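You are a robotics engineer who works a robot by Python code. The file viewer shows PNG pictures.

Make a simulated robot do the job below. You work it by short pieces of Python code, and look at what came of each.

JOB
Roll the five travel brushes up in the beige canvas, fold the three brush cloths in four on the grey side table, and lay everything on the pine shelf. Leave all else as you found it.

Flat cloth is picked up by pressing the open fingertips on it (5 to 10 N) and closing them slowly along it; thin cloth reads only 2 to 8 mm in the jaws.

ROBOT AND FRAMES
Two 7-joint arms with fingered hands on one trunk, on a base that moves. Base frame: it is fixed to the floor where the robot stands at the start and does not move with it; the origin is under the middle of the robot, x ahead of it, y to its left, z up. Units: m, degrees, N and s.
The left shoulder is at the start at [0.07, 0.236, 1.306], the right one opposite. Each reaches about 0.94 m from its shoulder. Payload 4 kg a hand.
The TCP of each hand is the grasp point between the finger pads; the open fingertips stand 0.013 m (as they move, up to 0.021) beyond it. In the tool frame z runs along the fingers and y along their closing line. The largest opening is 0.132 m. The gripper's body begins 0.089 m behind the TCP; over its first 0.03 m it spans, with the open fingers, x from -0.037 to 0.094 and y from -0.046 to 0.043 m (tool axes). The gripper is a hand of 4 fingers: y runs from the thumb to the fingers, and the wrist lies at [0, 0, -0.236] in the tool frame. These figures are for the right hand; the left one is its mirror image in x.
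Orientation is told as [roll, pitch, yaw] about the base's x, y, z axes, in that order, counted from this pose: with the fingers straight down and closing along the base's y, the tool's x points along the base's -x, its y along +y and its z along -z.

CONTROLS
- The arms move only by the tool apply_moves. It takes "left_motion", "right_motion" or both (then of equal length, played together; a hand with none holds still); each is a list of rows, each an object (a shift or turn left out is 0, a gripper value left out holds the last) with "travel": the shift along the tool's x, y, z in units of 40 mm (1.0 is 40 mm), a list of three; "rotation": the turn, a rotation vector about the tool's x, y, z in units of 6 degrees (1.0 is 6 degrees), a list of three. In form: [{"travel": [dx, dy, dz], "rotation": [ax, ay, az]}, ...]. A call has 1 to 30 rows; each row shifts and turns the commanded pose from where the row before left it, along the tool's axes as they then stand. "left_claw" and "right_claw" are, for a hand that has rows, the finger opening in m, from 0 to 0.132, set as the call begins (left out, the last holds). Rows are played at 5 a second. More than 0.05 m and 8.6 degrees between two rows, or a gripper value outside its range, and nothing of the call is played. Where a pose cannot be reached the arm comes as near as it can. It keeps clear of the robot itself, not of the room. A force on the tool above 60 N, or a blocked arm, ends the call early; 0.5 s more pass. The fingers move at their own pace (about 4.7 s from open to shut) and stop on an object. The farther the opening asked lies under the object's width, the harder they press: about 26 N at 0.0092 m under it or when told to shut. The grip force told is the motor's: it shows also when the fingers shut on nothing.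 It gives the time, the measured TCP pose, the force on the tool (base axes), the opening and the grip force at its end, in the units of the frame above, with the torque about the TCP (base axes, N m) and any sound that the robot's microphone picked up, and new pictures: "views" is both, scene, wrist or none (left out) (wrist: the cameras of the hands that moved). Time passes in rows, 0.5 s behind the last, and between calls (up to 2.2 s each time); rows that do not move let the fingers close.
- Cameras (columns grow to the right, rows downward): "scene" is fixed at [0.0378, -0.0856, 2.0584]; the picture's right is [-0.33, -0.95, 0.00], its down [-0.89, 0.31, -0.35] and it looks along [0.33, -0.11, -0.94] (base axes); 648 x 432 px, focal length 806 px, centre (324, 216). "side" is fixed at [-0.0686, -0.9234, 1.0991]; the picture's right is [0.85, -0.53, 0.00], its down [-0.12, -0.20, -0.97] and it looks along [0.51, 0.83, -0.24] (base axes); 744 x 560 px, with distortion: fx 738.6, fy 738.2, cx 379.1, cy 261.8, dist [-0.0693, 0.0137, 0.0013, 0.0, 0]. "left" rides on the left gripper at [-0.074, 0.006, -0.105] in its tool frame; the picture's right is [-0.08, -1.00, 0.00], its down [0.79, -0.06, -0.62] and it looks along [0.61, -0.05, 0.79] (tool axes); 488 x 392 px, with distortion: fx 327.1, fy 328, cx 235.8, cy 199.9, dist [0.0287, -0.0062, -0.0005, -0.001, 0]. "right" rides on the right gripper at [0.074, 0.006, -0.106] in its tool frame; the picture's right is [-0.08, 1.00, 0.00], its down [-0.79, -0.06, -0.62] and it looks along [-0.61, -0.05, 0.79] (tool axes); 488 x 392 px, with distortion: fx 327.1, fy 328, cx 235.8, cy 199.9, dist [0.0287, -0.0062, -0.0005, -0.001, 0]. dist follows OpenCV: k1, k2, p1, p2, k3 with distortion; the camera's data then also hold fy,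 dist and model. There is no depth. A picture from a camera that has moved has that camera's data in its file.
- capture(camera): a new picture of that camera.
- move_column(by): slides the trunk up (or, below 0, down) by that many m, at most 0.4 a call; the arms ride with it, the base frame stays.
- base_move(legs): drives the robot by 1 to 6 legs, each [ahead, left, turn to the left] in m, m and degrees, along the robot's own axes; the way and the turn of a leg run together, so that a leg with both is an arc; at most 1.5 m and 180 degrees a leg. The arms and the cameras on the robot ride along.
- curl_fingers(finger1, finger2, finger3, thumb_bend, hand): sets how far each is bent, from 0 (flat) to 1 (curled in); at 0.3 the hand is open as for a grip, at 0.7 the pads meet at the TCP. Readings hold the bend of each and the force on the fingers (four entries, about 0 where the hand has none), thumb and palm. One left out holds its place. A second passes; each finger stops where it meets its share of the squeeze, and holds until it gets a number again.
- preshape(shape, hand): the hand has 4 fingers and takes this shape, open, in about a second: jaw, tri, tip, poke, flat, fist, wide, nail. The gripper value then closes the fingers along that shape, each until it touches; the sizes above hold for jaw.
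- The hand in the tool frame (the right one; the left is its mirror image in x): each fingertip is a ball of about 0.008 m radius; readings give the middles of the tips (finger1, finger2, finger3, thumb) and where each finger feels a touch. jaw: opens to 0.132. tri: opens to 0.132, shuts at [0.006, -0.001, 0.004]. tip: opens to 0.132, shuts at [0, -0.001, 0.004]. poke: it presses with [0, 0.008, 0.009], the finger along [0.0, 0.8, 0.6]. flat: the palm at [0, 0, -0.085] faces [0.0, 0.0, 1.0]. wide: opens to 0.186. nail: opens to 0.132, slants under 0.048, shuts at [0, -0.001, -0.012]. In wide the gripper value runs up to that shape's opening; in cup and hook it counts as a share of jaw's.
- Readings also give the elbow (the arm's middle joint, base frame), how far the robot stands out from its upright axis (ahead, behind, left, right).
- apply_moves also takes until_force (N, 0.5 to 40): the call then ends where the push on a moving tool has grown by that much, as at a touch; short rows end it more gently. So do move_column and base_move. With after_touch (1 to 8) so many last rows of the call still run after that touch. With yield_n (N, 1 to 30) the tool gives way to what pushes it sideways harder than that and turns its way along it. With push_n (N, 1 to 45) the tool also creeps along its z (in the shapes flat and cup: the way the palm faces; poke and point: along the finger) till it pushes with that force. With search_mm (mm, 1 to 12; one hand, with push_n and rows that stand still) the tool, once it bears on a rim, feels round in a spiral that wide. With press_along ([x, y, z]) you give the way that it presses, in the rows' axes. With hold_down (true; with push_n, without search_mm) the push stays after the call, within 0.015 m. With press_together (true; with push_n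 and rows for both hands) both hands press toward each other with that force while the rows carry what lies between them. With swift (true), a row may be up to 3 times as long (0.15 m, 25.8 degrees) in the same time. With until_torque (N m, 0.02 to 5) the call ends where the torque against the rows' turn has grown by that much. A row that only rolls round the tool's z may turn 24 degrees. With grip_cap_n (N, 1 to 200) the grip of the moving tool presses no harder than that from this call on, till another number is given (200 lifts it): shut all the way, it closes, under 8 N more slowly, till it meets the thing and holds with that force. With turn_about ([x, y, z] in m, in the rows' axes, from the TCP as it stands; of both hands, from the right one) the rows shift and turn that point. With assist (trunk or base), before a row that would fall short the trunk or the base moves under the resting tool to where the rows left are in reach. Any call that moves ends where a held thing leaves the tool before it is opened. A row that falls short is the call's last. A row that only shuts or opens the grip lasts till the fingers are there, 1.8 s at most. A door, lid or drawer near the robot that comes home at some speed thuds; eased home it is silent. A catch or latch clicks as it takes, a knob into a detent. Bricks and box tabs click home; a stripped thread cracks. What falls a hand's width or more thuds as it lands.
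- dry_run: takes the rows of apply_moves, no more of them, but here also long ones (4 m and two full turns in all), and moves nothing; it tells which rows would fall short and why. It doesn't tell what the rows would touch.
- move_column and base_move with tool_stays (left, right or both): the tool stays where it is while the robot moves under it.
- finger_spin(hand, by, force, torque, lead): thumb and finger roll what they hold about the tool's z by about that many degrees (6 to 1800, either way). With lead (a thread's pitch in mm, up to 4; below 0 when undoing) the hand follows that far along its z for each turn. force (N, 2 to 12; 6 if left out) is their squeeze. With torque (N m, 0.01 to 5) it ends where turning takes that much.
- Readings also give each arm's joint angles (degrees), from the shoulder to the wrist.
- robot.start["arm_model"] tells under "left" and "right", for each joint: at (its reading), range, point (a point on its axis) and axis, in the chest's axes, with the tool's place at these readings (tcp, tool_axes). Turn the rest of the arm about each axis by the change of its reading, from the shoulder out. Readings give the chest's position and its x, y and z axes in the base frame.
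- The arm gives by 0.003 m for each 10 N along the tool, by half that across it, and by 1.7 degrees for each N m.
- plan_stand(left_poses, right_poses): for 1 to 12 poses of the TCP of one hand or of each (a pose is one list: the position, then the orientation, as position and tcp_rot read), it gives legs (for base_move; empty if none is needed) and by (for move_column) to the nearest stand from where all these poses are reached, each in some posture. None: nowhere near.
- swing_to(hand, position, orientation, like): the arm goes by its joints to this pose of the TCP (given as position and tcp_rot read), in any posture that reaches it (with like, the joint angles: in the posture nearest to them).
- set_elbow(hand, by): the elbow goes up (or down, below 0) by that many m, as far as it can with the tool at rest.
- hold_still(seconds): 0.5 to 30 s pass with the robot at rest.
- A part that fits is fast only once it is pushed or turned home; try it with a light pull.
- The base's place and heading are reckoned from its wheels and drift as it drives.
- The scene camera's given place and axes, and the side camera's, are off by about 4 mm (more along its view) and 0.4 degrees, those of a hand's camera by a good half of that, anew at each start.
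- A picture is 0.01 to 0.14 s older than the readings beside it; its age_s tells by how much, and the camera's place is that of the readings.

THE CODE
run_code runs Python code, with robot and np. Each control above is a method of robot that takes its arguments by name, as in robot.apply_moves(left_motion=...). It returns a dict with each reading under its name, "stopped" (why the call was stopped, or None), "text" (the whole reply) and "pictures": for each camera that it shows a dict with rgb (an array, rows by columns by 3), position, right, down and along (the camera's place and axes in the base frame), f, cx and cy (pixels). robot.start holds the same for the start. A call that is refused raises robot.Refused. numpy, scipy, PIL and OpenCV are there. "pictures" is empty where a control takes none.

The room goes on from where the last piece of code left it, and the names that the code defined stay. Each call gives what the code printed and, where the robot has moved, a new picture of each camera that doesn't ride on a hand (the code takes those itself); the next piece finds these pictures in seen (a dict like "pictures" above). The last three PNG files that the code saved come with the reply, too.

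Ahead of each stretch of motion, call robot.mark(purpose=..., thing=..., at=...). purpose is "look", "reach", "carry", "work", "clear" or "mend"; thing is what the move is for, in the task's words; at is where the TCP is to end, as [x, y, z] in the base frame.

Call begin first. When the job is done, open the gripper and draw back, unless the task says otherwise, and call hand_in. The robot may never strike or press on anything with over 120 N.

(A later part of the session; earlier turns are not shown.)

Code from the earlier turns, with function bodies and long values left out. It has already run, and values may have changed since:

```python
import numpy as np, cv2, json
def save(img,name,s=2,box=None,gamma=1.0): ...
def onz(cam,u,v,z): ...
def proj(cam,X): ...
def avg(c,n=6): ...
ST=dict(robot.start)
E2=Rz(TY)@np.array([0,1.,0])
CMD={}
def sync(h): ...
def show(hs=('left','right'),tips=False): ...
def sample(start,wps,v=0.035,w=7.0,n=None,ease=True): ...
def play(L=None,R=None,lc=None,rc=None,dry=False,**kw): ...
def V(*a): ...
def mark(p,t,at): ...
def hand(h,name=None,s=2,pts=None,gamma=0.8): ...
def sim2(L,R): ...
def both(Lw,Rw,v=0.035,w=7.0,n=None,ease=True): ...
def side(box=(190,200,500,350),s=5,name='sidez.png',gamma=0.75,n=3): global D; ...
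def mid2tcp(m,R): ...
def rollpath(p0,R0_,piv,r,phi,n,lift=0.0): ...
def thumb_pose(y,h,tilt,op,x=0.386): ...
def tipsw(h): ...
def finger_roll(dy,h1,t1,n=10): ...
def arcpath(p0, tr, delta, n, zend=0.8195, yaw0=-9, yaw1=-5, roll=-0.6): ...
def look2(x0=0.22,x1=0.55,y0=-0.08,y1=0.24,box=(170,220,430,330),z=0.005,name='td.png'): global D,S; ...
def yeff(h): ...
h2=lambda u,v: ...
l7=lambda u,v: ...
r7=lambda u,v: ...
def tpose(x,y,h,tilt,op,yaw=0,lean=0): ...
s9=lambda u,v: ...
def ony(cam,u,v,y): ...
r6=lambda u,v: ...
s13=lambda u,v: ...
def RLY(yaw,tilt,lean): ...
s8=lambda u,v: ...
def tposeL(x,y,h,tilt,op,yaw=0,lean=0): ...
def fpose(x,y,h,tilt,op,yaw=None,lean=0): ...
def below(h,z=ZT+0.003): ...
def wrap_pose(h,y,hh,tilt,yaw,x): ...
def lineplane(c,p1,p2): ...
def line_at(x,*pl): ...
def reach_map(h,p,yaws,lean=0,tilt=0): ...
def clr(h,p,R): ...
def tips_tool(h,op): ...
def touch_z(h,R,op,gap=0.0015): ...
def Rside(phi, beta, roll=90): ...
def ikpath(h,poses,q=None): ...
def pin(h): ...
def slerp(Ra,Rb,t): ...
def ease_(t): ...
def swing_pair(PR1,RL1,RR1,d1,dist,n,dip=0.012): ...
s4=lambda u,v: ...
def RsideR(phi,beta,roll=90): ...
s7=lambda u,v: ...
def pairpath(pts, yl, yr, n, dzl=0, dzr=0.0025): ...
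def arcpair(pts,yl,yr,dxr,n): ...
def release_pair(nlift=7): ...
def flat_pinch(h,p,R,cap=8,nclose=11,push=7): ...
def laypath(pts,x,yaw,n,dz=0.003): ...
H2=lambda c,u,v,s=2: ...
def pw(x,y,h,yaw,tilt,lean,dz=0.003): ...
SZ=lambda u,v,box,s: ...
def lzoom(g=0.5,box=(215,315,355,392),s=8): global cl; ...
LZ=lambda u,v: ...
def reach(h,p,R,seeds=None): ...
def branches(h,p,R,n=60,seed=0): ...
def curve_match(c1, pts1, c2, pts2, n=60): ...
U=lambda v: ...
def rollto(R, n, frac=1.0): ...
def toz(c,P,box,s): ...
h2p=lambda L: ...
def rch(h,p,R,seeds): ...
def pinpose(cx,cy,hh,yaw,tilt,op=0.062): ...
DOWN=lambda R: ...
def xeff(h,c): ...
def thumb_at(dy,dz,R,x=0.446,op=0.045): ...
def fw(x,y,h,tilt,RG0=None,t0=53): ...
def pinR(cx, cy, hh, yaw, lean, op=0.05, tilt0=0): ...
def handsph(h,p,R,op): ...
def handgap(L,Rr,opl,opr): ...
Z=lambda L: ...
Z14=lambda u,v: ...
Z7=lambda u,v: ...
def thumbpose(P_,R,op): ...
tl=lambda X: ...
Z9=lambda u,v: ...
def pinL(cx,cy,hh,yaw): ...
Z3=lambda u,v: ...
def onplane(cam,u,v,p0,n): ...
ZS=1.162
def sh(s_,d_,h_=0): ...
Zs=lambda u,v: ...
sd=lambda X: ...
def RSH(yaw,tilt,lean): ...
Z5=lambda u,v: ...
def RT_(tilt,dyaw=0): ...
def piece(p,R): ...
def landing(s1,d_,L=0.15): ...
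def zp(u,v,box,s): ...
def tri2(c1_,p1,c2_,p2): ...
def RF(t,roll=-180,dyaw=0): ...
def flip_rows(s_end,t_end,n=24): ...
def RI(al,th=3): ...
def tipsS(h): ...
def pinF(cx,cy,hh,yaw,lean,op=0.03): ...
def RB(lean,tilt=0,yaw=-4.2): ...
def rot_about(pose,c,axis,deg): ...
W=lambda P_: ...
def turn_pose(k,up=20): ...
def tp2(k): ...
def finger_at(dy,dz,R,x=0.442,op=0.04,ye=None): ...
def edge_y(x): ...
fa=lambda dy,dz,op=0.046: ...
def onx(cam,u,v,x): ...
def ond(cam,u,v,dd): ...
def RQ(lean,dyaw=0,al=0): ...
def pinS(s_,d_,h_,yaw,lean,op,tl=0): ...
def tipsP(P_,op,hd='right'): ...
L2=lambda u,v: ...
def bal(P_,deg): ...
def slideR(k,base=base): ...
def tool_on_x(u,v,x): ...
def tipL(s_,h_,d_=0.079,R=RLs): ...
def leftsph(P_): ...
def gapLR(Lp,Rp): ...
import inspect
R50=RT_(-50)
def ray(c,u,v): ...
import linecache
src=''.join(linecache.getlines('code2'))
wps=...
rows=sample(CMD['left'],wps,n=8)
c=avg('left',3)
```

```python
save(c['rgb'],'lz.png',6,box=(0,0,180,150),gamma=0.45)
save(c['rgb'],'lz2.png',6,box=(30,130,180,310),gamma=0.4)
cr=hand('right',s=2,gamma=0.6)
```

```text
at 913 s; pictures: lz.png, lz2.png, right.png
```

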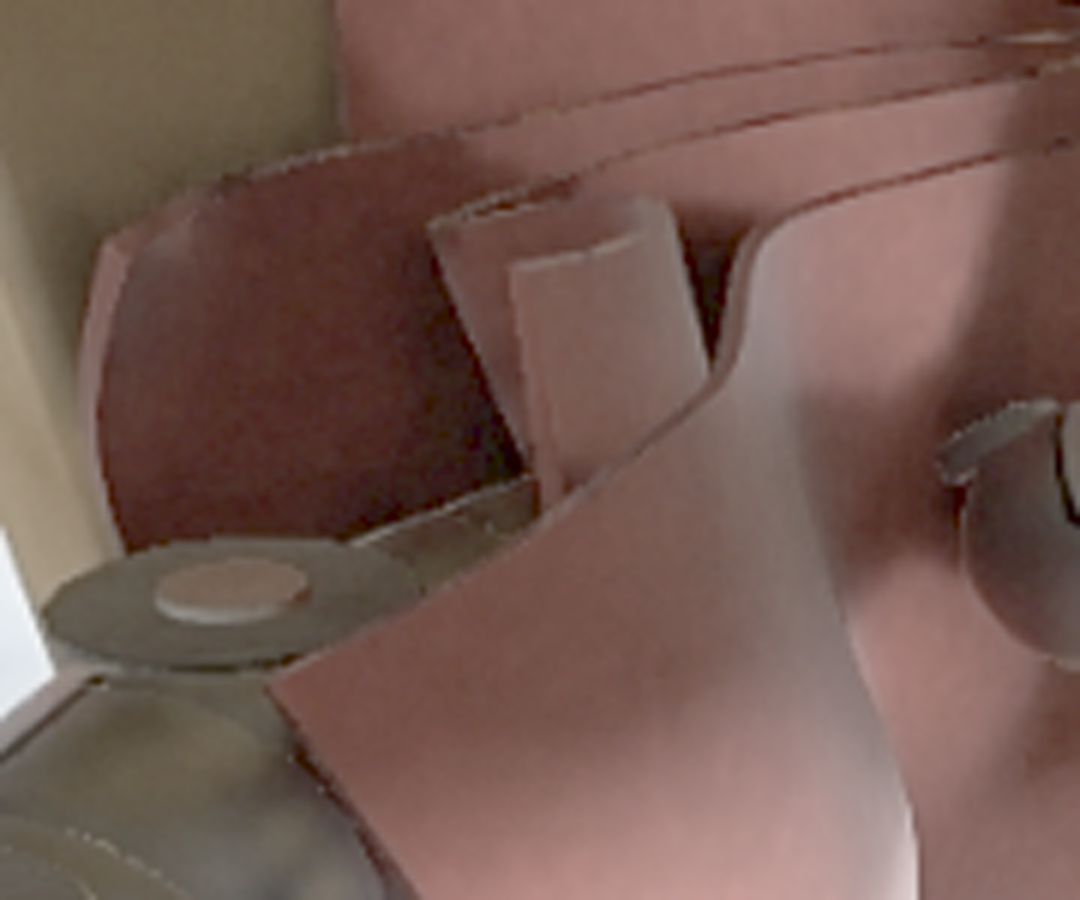

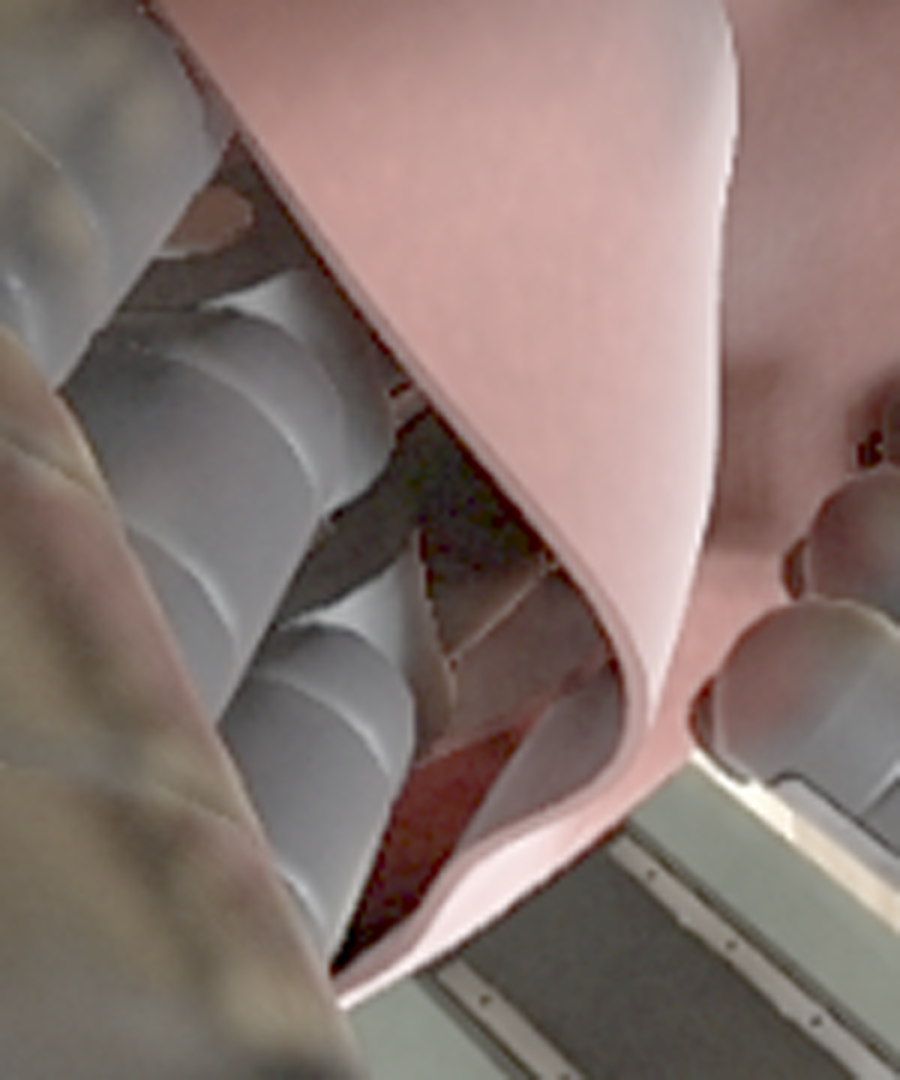

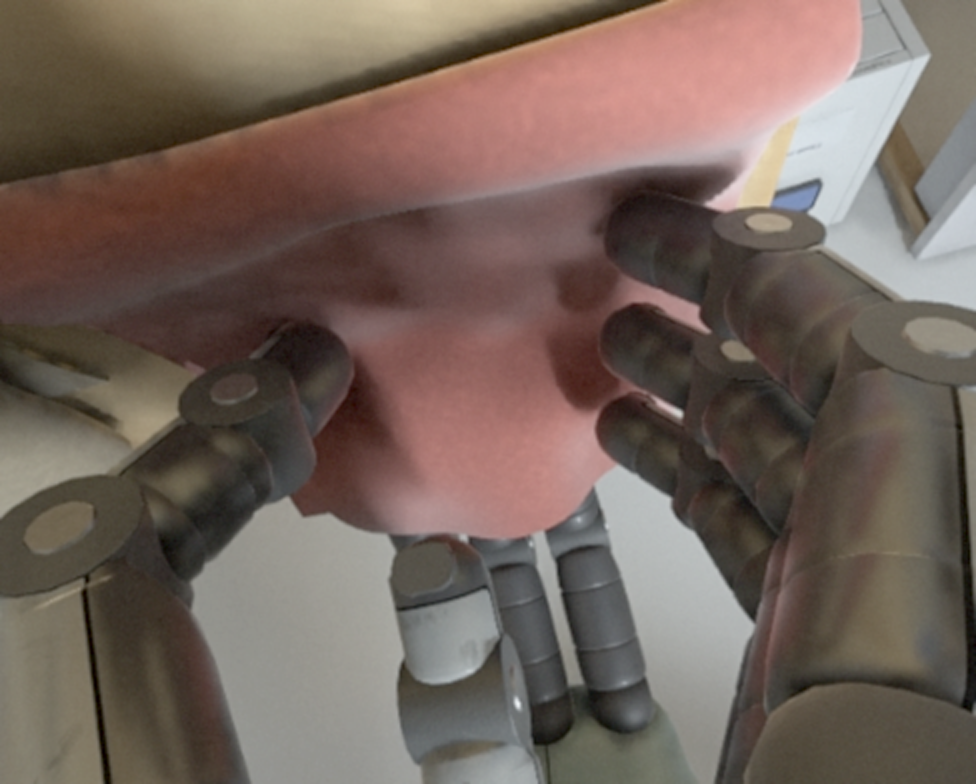

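```python
for nm,(u,v) in {'crease back':(72.3,37.5),'crease mid':(87.5,78.3),'upper crease':(111,34),'upper crease2':(118,62),'corner2':(85,44.5),'ply3 corner':(17.5,40),'ply4 edge':(57.5,22)}.items():
    print(nm,[np.round(sd(onz(c,u,v,ZS+h_)),4).tolist() for h_ in (0.004,0.008,0.016,0.024)])
T=[sh(*x) for x in tipsS('left')[:3]]
print(proj(c,T), proj(c,[t-V(0,0,0.008) for t in T]))
```

```text
crease back [[0.6111, 0.1279, 0.004], [0.6131, 0.1289, 0.008], [0.617, 0.131, 0.016], [0.6209, 0.133, 0.024]]
crease mid [[0.6089, 0.1142, 0.004], [0.6109, 0.1157, 0.008], [0.615, 0.1187, 0.016], [0.6191, 0.1216, 0.024]]
upper crease [[0.5967, 0.1275, 0.004], [0.5992, 0.1285, 0.008], [0.6041, 0.1306, 0.016], [0.609, 0.1327, 0.024]]
upper crease2 [[0.5956, 0.1177, 0.004], [0.5981, 0.1191, 0.008], [0.6031, 0.1218, 0.016], [0.608, 0.1246, 0.024]]
corner2 [[0.6072, 0.1253, 0.004], [0.6093, 0.1264, 0.008], [0.6135, 0.1286, 0.016], [0.6177, 0.1308, 0.024]]
ply3 corner [[0.6277, 0.129, 0.004], [0.6291, 0.13, 0.008], [0.6319, 0.132, 0.016], [0.6347, 0.1339, 0.024]]
ply4 edge [[0.6147, 0.1327, 0.004], [0.6166, 0.1336, 0.008], [0.6202, 0.1353, 0.016], [0.6239, 0.137, 0.024]]
[[ 91.63744143 110.19155464]
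 [102.59306224 164.59435533]
 [110.53404862 211.280896  ]] [[ 79.21622416 103.05036422]
 [ 91.23317843 156.74723559]
 [100.12933328 203.05727722]]
at 913 s; pictures: none, as the robot has not moved
```

```python
rows=sample(CMD['left'],[tipL(0.6185,0.0145,0.084,R50)],n=2)
rows+= [rows[-1]]*6
mark('mend','red brush cloth',tipL(0.6185,0.011,0.084,R50)[0])
r=play(L=rows,push_n=5,press_along=DOWN(R50),hold_down=True)
show(tips=True);print(tipsS('left'));print(tipsS('right'))
print(r['text'][:1500])
c=avg('left',3);save(c['rgb'],'lz.png',2.2,gamma=0.55);side((320,0,480,80),6)
```

```text
t 915.0 stopped None chest z 1.3046
left [0.6636, 0.1391, 1.2119] [-49.5, -0.1, -4.6] F [1.2, 1.3, 4.2] open 0.0441 grip 0.1 ff [0.1, 0.0, 0.0, 0.0, 0.0, 0.1] q [116.3, 35.0, -120.0, 66.4, -41.4, 65.8, -123.5] cmd-meas [0. 0. 0.] {'shelf': 0.087, 'wall': 0.053, 'table': 0.436}
   tips [[-0.0233, 0.0507, 0.0052], [0.0004, 0.0506, 0.0051], [0.0229, 0.0509, 0.0046], [0.0003, -0.003, -0.0003]] bend [0.44, 0.44, 0.44, 0.74]
right [0.6486, 0.132, 1.185] [10.0, -31.9, 70.5] F [0.0, -0.6, 3.0] open 0.0501 grip 0.0 ff [0.0, 0.0, 0.0, 0.0, 0.0, 0.0] q [110.5, 2.5, -102.2, 56.2, -58.3, 39.5, -3.9] cmd-meas [ 0.6 -0.5  0.2] {'shelf': 0.054, 'wall': 0.114, 'table': 0.416}
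   tips [[0.0228, 0.0325, 0.0059], [0.0, 0.0324, 0.0047], [-0.0232, 0.033, 0.0054], [0.0003, -0.0346, 0.0036]] bend [0.55, 0.55, 0.55, 0.55]
[[0.6187 0.1073 0.008 ]
 [0.6189 0.0836 0.0081]
 [0.6196 0.0611 0.0082]
 [0.5882 0.0834 0.0524]]
[[0.5719 0.0323 0.0108]
 [0.5898 0.0376 0.0238]
 [0.6093 0.0422 0.0356]
 [0.5776 0.1028 0.0147]]
time_s: 915.0
left_position: [0.6636, 0.1391, 1.2119]
left_tcp_rot: [-49.5, -0.1, -4.6]
left_force: [1.2, 1.3, 4.2]
left_mean force: [1.21, 1.5, 3.57]
left_still pressing with: 5
left_wrist_torque: [0.07, 0.07, -0.11]
left_opening: 0.0441
left_grasp_force: 0.1
left_shape: fingers
left_bend: [0.44, 0.44, 0.44, 0.74]
left_finger forces: [0.1, 0.0, 0.0, 0.0, 0.0, 0.1]
left_fingertips: [[-0.0233, 0.0507, 0.0052], [0.0004, 0.0506, 0.0051], [0.0229, 0.0509, 0.0046], [0.0003, -0.003, -0.0003]]
left_joint angles: [116.3, 35.0, -120.0, 66.4, -41.4, 65.8, -123.5]
left_elbow: [0.3459, 0.4131, 1.424]
right_position: [0.6486, 0.132, 1.185]
right_tcp_rot: [10.0, -31.9, 70.5]
right_force: [0.0, -0.6, 3.0]
right_mean force: [-0.08, -0.87, 3.65]
right_wrist_torque: [0.01, 0.1, 0.0]
right_opening: 0.0501
right_grasp_force: 0.0
right_shape: jaw
right_bend: [0.55, 0.55, 0.55, 0.55]
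right_finger forces: [0.0, 0.0, 0.0, 0.0, 0.0, 0.0]
right_fingertips: [[0.0228, 0.0325, 0.0059], [0.0, 0.0324, 0.0047], [-0.0232, 0.033, 0.0054], [0.0003, -0.0346, 0.0036]]
right_joint angles: [110.5, 2.5, -102.2, 56.2, -58.3, 39.5, -3.9]
right_elbow: [0.399, -0.22, 1.421]
left joints allow a turn about the tool's z of: [80.0, -330.0]
trunk travel left (down, up): [-0.784, 0.156]
robot x, y, heading: [0.001, -0.0015, 0.0]
stands out: [0.77, 0.29, 0.5, 0.3]
chest position: [0.005, 0.0013, 1.3046]
chest axes: [[1.0, 0.0, -0.0038], [0.0, 1.0, -0.001], [0.0038, 0.001, 1.0]]
at 915 s; pictures: scene, side, lz.png, sidez.png
```

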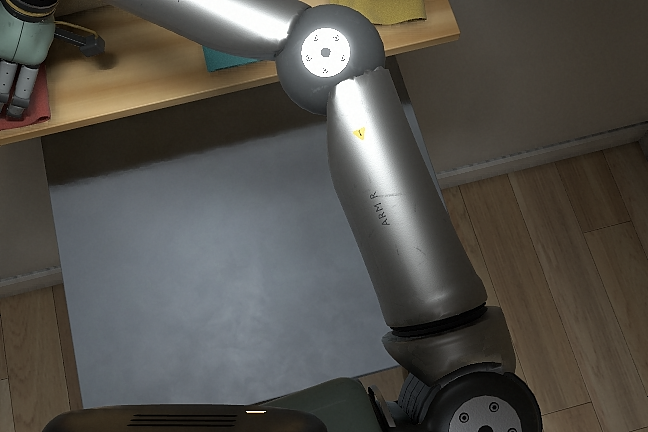

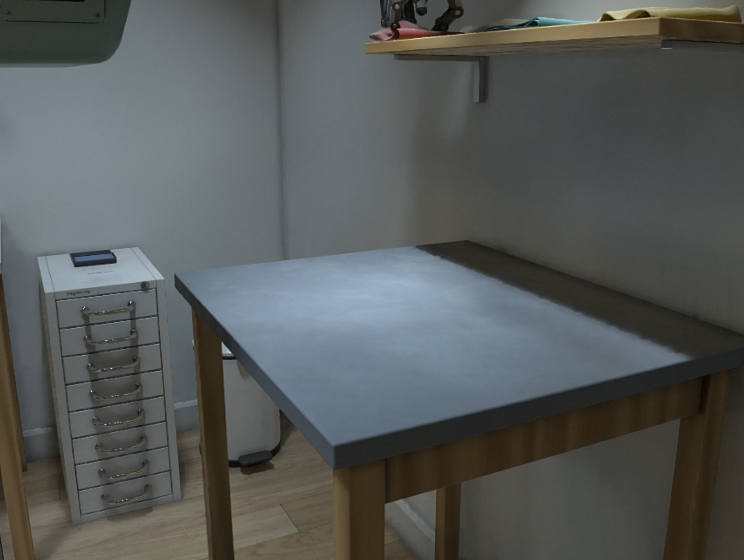

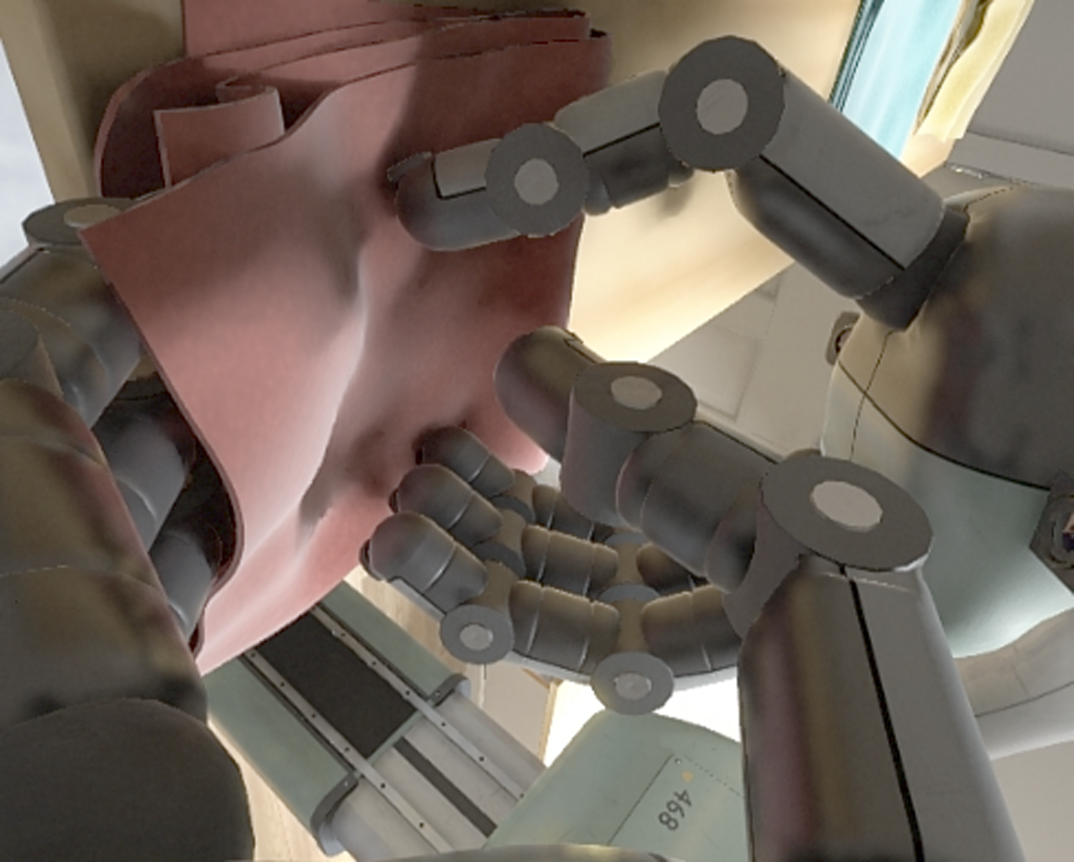

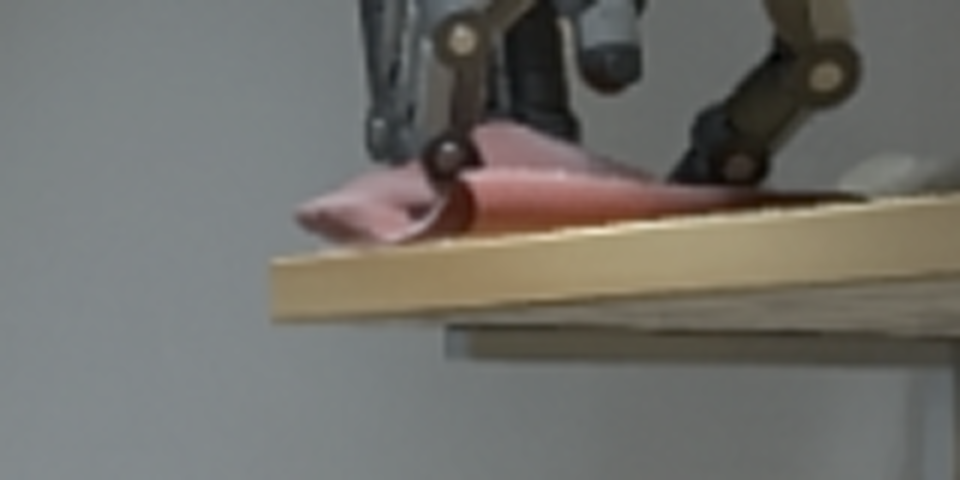

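```python
Rp0=CMD['right'];cb=c
rows=sample(Rp0,[(Rp0[0]-0.012*V(*E2[:2],0),Rp0[1])],n=6)
mark('work','red brush cloth',rows[-1][0])
r=play(R=rows)
show();print(tipsS('left'));print(tipsS('right'));print(ST['right_wrist_torque'],ST.get('left_still pressing with'))
c=avg('left',3);save(c['rgb'],'lz.png',2.2,gamma=0.55);side((320,0,480,80),6)
cr=hand('right',s=2,gamma=0.6)
```

```text
t 916.5 stopped None chest z 1.3046
left [0.6635, 0.139, 1.2118] [-49.5, -0.1, -4.5] F [0.9, 1.3, 4.6] open 0.0441 grip 0.1 ff [0.0, 0.1, 0.0, 0.0, 0.1, 0.0] q [116.2, 35.1, -119.9, 66.5, -41.4, 65.7, -123.5] cmd-meas [0.1 0.1 0.1] {'shelf': 0.087, 'wall': 0.053, 'table': 0.435}
right [0.6476, 0.1221, 1.1852] [10.0, -32.1, 70.4] F [0.6, 1.8, 3.3] open 0.0495 grip 0.0 ff [0.0, 0.0, 0.0, 0.1, 0.0, 0.0] q [110.4, 4.6, -101.6, 58.5, -58.4, 38.8, -4.0] cmd-meas [ 0.7 -2.6  0. ] {'shelf': 0.054, 'wall': 0.114, 'table': 0.416}
[[0.6186 0.1072 0.0079]
 [0.6188 0.0834 0.008 ]
 [0.6195 0.061  0.0081]
 [0.5881 0.0834 0.0523]]
[[0.5621 0.032  0.0109]
 [0.58   0.0373 0.024 ]
 [0.5994 0.0419 0.0359]
 [0.5682 0.1018 0.0148]]
[0.03, 0.11, -0.05] 5
at 917 s; pictures: scene, side, lz.png, sidez.png, right.png
```

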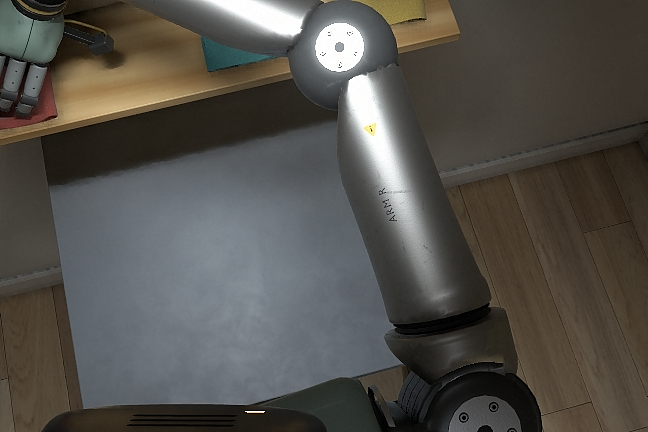

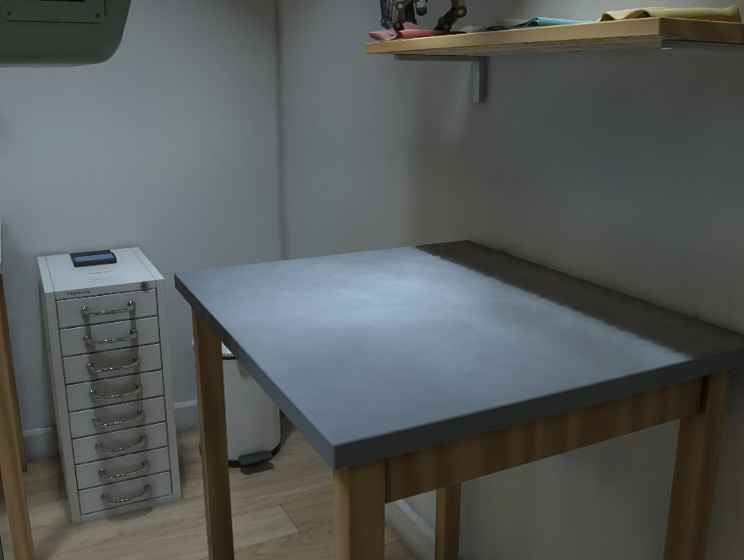

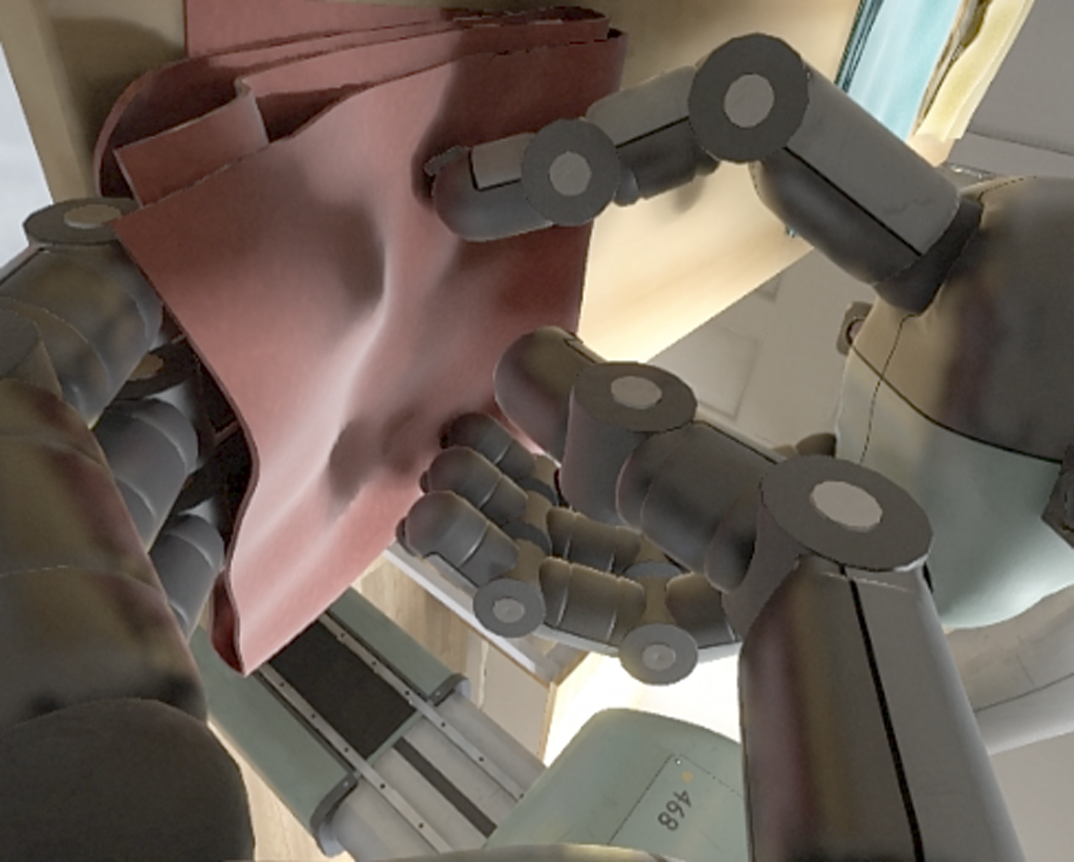

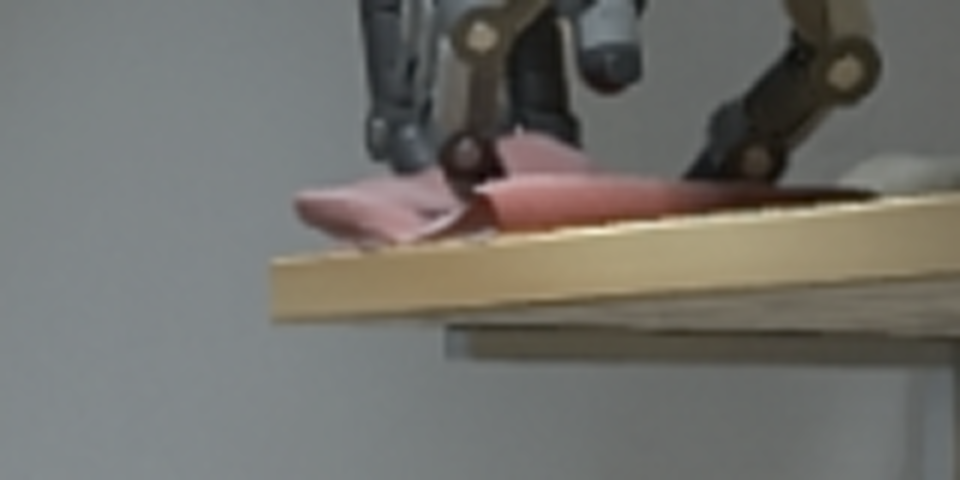

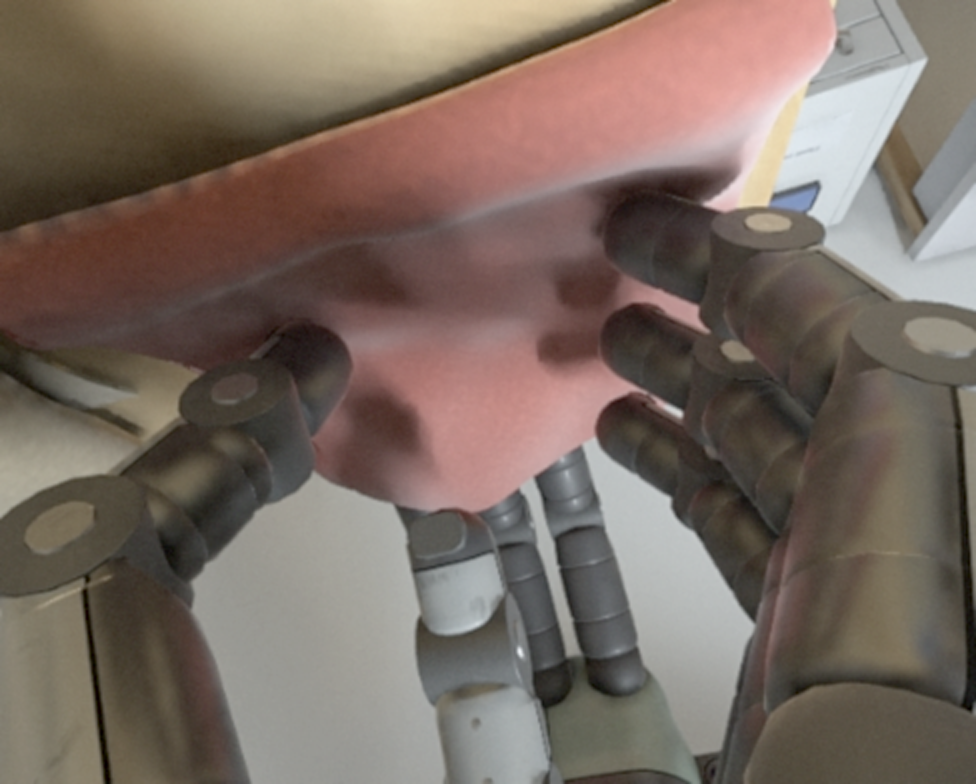

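```python
Rp1=CMD['right']
rows=sample(Rp1,[(Rp1[0]-0.016*V(*E2[:2],0),Rp1[1])],n=7)
mark('work','red brush cloth',rows[-1][0])
r=play(R=rows)
show();print(tipsS('left'));print(tipsS('right'));print(ST['right_wrist_torque'],ST.get('left_still pressing with'))
c=avg('left',3);save(c['rgb'],'lz.png',2.2,gamma=0.55);side((320,0,480,80),6)
cr=hand('right',s=2,gamma=0.6)
```

```text
t 918.2 stopped None chest z 1.3046
left [0.6633, 0.1387, 1.2117] [-49.6, -0.1, -4.5] F [0.6, 0.9, 4.2] open 0.0441 grip 0.1 ff [0.1, 0.0, 0.0, 0.1, 0.0, 0.0] q [116.2, 35.1, -119.8, 66.5, -41.4, 65.7, -123.4] cmd-meas [0.3 0.4 0.2] {'shelf': 0.087, 'wall': 0.053, 'table': 0.436}
right [0.6464, 0.1058, 1.1851] [10.1, -32.1, 70.4] F [0.3, 2.0, 3.0] open 0.0498 grip 0.1 ff [0.1, 0.0, 0.0, 0.1, 0.0, 0.1] q [110.4, 7.3, -101.2, 61.1, -58.8, 38.2, -4.5] cmd-meas [ 0.8 -2.2  0.1] {'shelf': 0.053, 'wall': 0.114, 'table': 0.415}
[[0.6183 0.107  0.0078]
 [0.6184 0.0832 0.0079]
 [0.6191 0.0608 0.0079]
 [0.5878 0.0832 0.0522]]
[[0.5456 0.032  0.0109]
 [0.5635 0.0373 0.024 ]
 [0.583  0.0419 0.0358]
 [0.5511 0.1027 0.0141]]
[-0.03, 0.11, -0.05] 5
at 918 s; pictures: scene, side, lz.png, sidez.png, right.png
```

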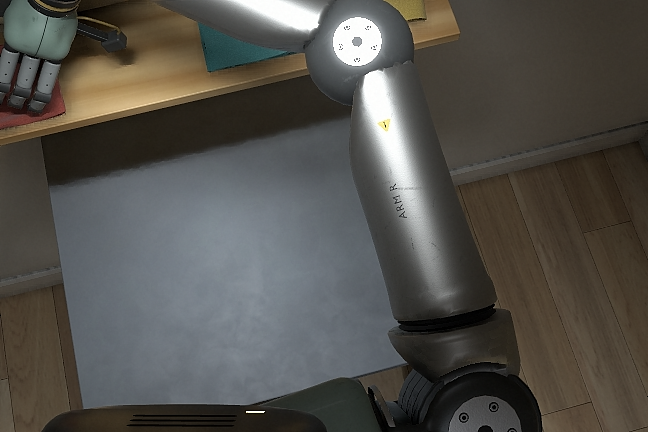

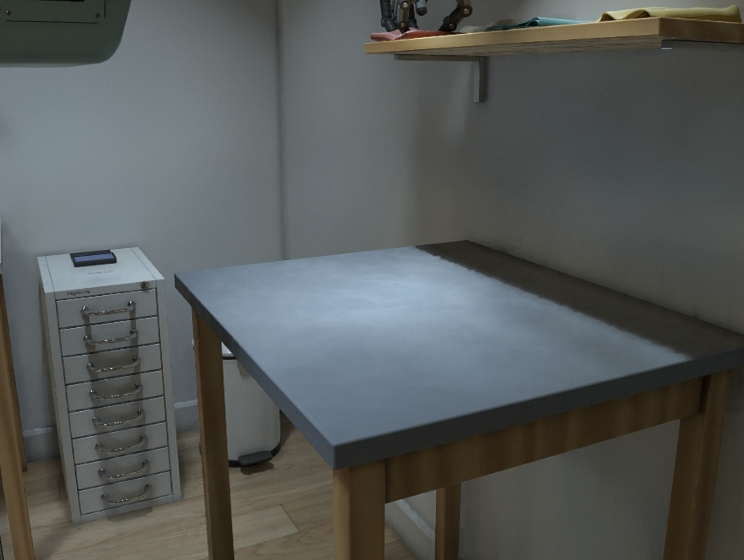

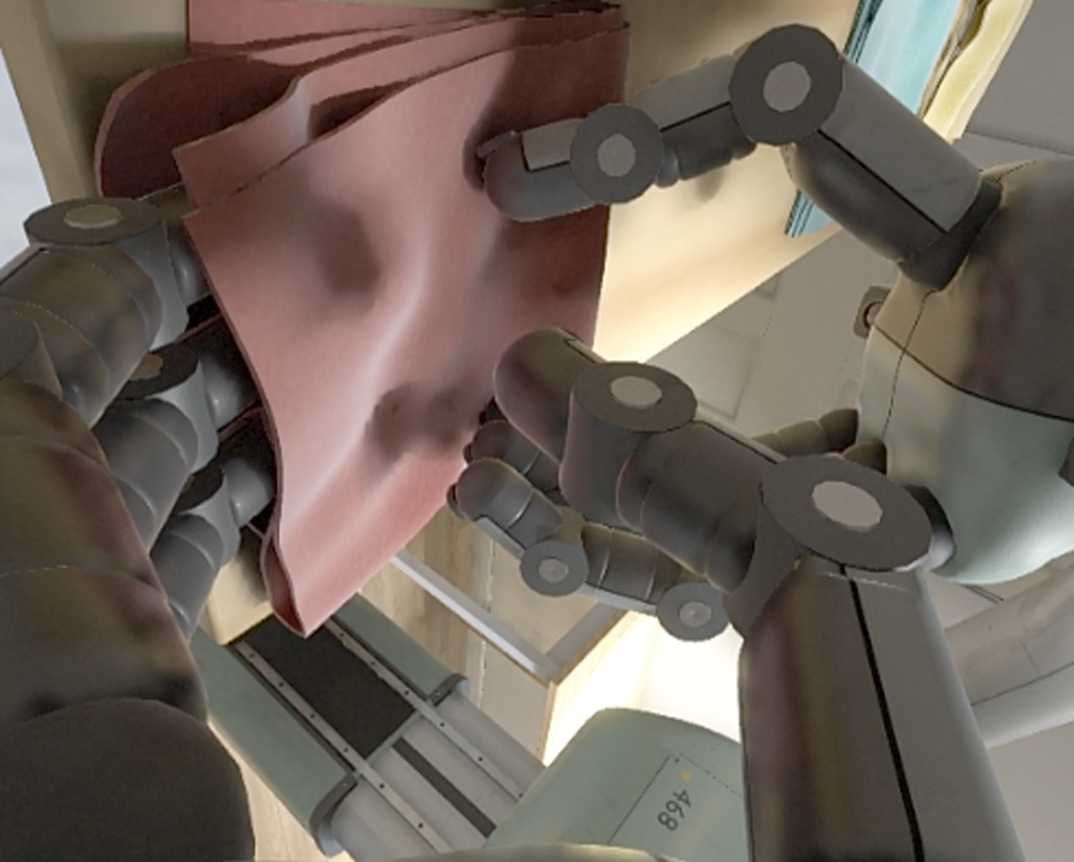

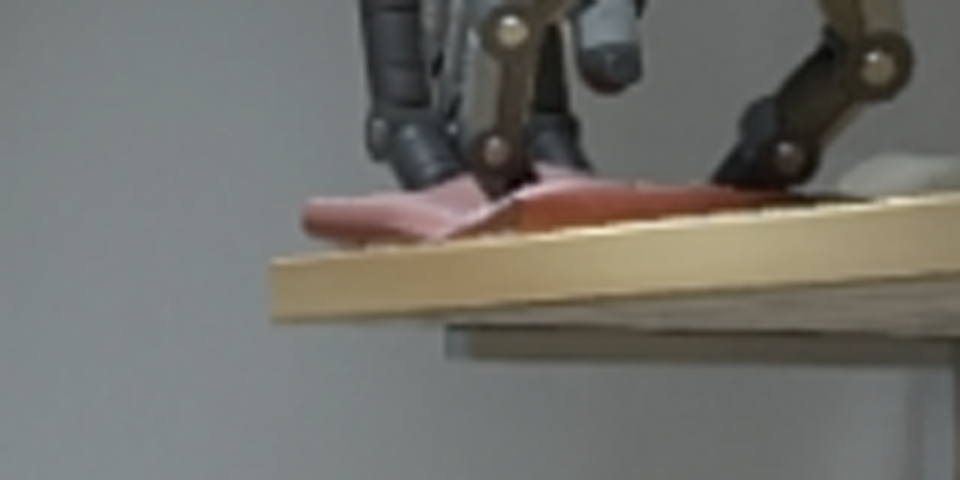

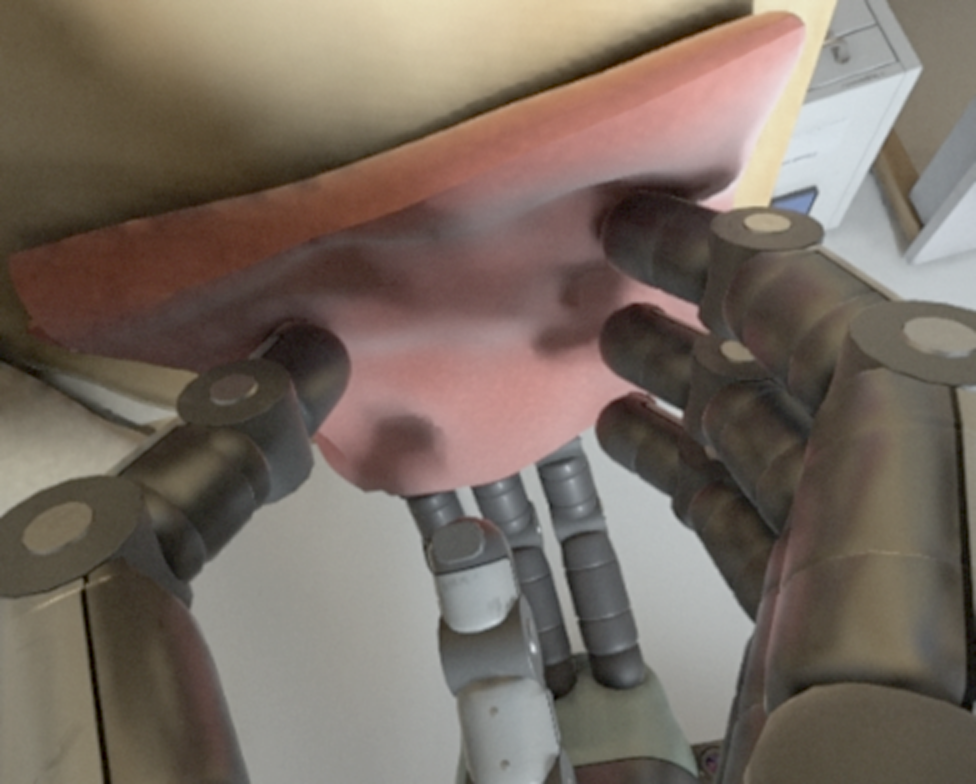

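```python
sync('left')
wps=[tipL(0.6195,0.0135,0.084,R50),tipL(0.628,0.0165,0.084,R50),tipL(0.645,0.018,0.084,R50),tipL(0.658,0.026,0.084,R50)]
rows=sample(CMD['left'],wps,n=9)
mark('clear','red brush cloth',rows[-1][0])
r=play(L=rows)
show();print(tipsS('left'));print(tipsS('right'))
c=avg('left',3);save(c['rgb'],'lz.png',2.2,gamma=0.55);side((320,0,480,80),6)
```

```text
t 920.6 stopped None chest z 1.3046
left [0.6669, 0.1785, 1.229] [-50.1, 0.1, -4.0] F [0.9, 1.8, 0.0] open 0.045 grip 0.0 ff [0.0, 0.1, 0.0, 0.0, 0.0, 0.0] q [119.0, 35.7, -124.8, 62.6, -41.4, 71.9, -125.8] cmd-meas [-0.2 -0.7  2.4] {'shelf': 0.122, 'wall': 0.053, 'table': 0.456}
right [0.6466, 0.1047, 1.1851] [10.1, -32.0, 70.4] F [-0.1, 1.4, 3.3] open 0.0504 grip 0.0 ff [0.1, 0.1, 0.0, 0.0, 0.1, 0.0] q [110.5, 7.4, -101.2, 61.2, -58.9, 38.3, -4.5] cmd-meas [ 0.6 -1.1  0.1] {'shelf': 0.054, 'wall': 0.114, 'table': 0.416}
[[0.6589 0.1071 0.024 ]
 [0.6588 0.084  0.0243]
 [0.6594 0.0615 0.0241]
 [0.6277 0.0839 0.0695]]
[[0.5445 0.0323 0.0109]
 [0.5626 0.0376 0.024 ]
 [0.582  0.0422 0.0358]
 [0.5503 0.1034 0.0155]]
at 921 s; pictures: scene, side, lz.png, sidez.png
```

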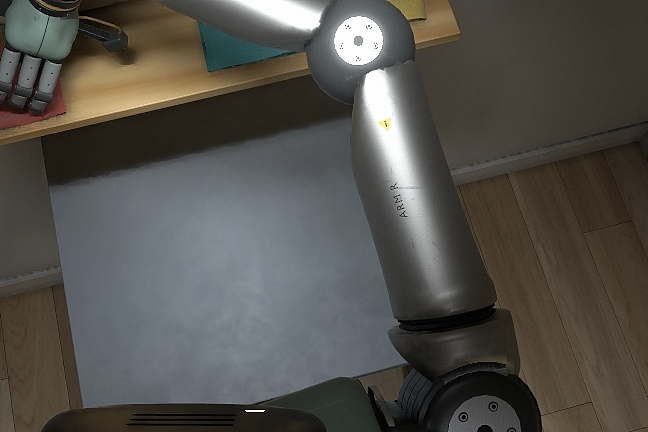

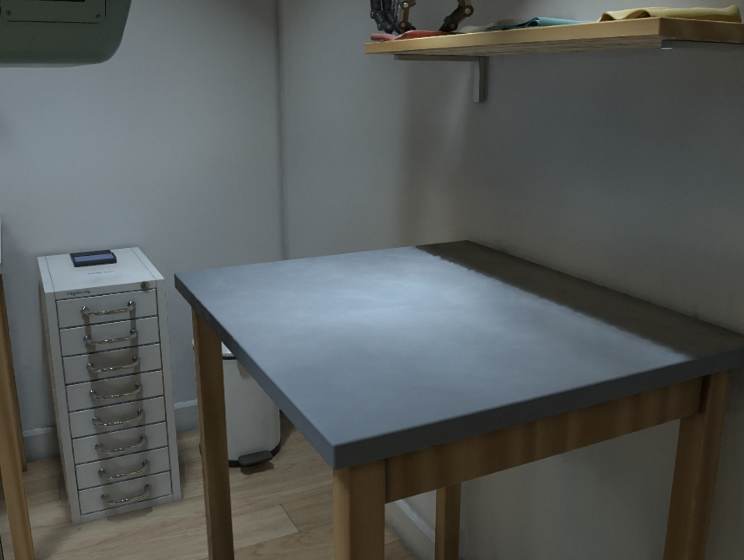

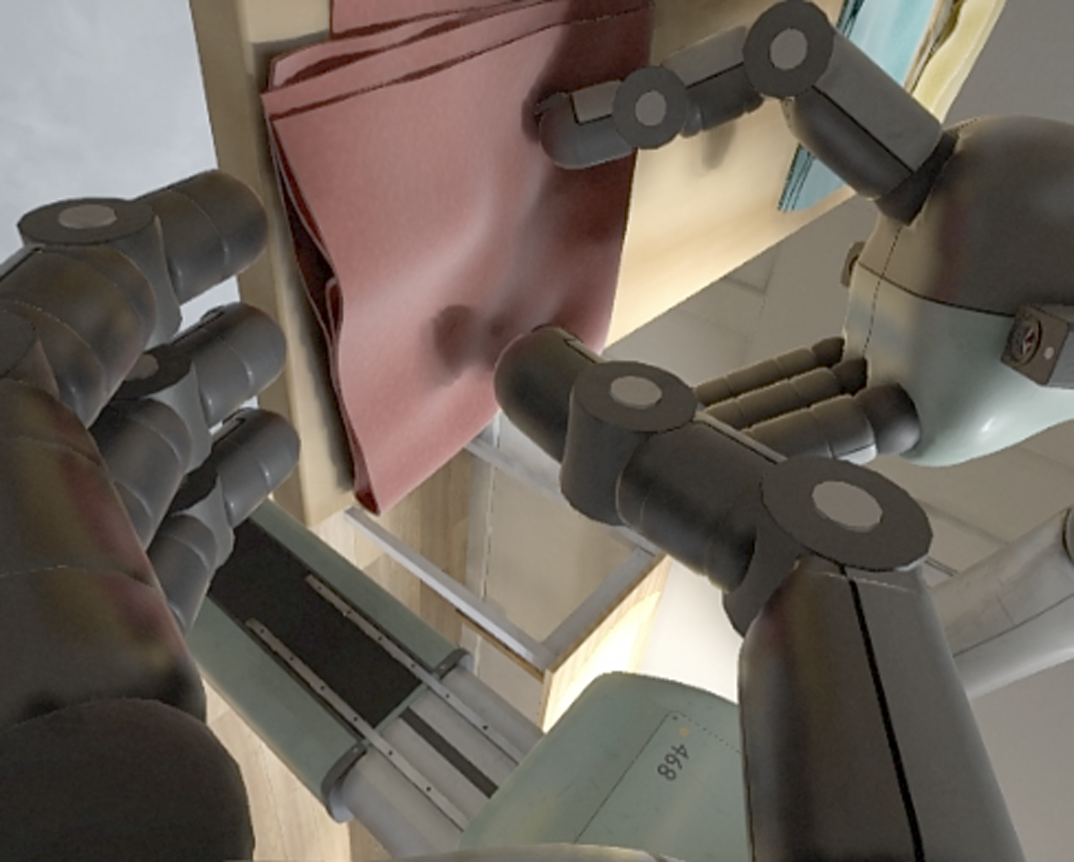

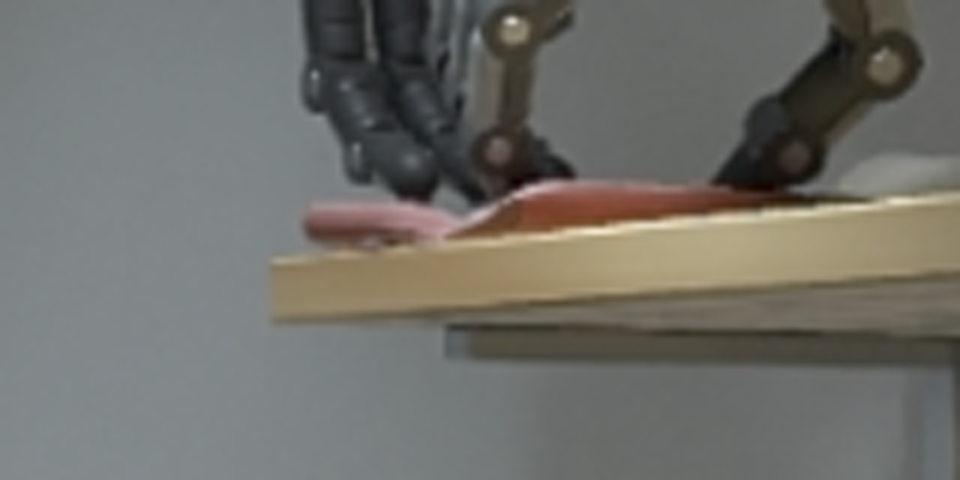

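```python
save(c['rgb'],'lz.png',7,box=(100,0,240,130),gamma=0.5)
save(c['rgb'],'lz2.png',7,box=(110,100,230,245),gamma=0.45)
for nm,(u,v,h_) in {'p1':(270,118,0.008),'p2':(262,95,0.006),'p3':(271,57,0.004),'p4 top':(332,0,0.001),'p4':(332,35,0.001),'front top':(378,514,0.010),'front low':(356,495,0.002),'shelf corner':(308,532,0),'apex back':(655,0,0.005),'apex front':(605,340,0.008)}.items():
    print(nm,np.round(sd(onz(c,u/2.2-0.5,v/2.2-0.5,ZS+h_)),4))
cr=hand('right',s=2,gamma=0.6)
```

```text
p1 [0.6341 0.119  0.008 ]
p2 [0.6338 0.1223 0.006 ]
p3 [0.6297 0.1277 0.004 ]
p4 top [0.6128 0.1353 0.001 ]
p4 [0.6135 0.1296 0.001 ]
front top [0.6164 0.0093 0.01  ]
front low [0.6176 0.0123 0.002 ]
shelf corner [0.6335 0.0072 0.    ]
apex back [0.5001 0.1314 0.005 ]
apex front [0.4997 0.0203 0.008 ]
at 921 s; pictures: lz.png, lz2.png, right.png
```

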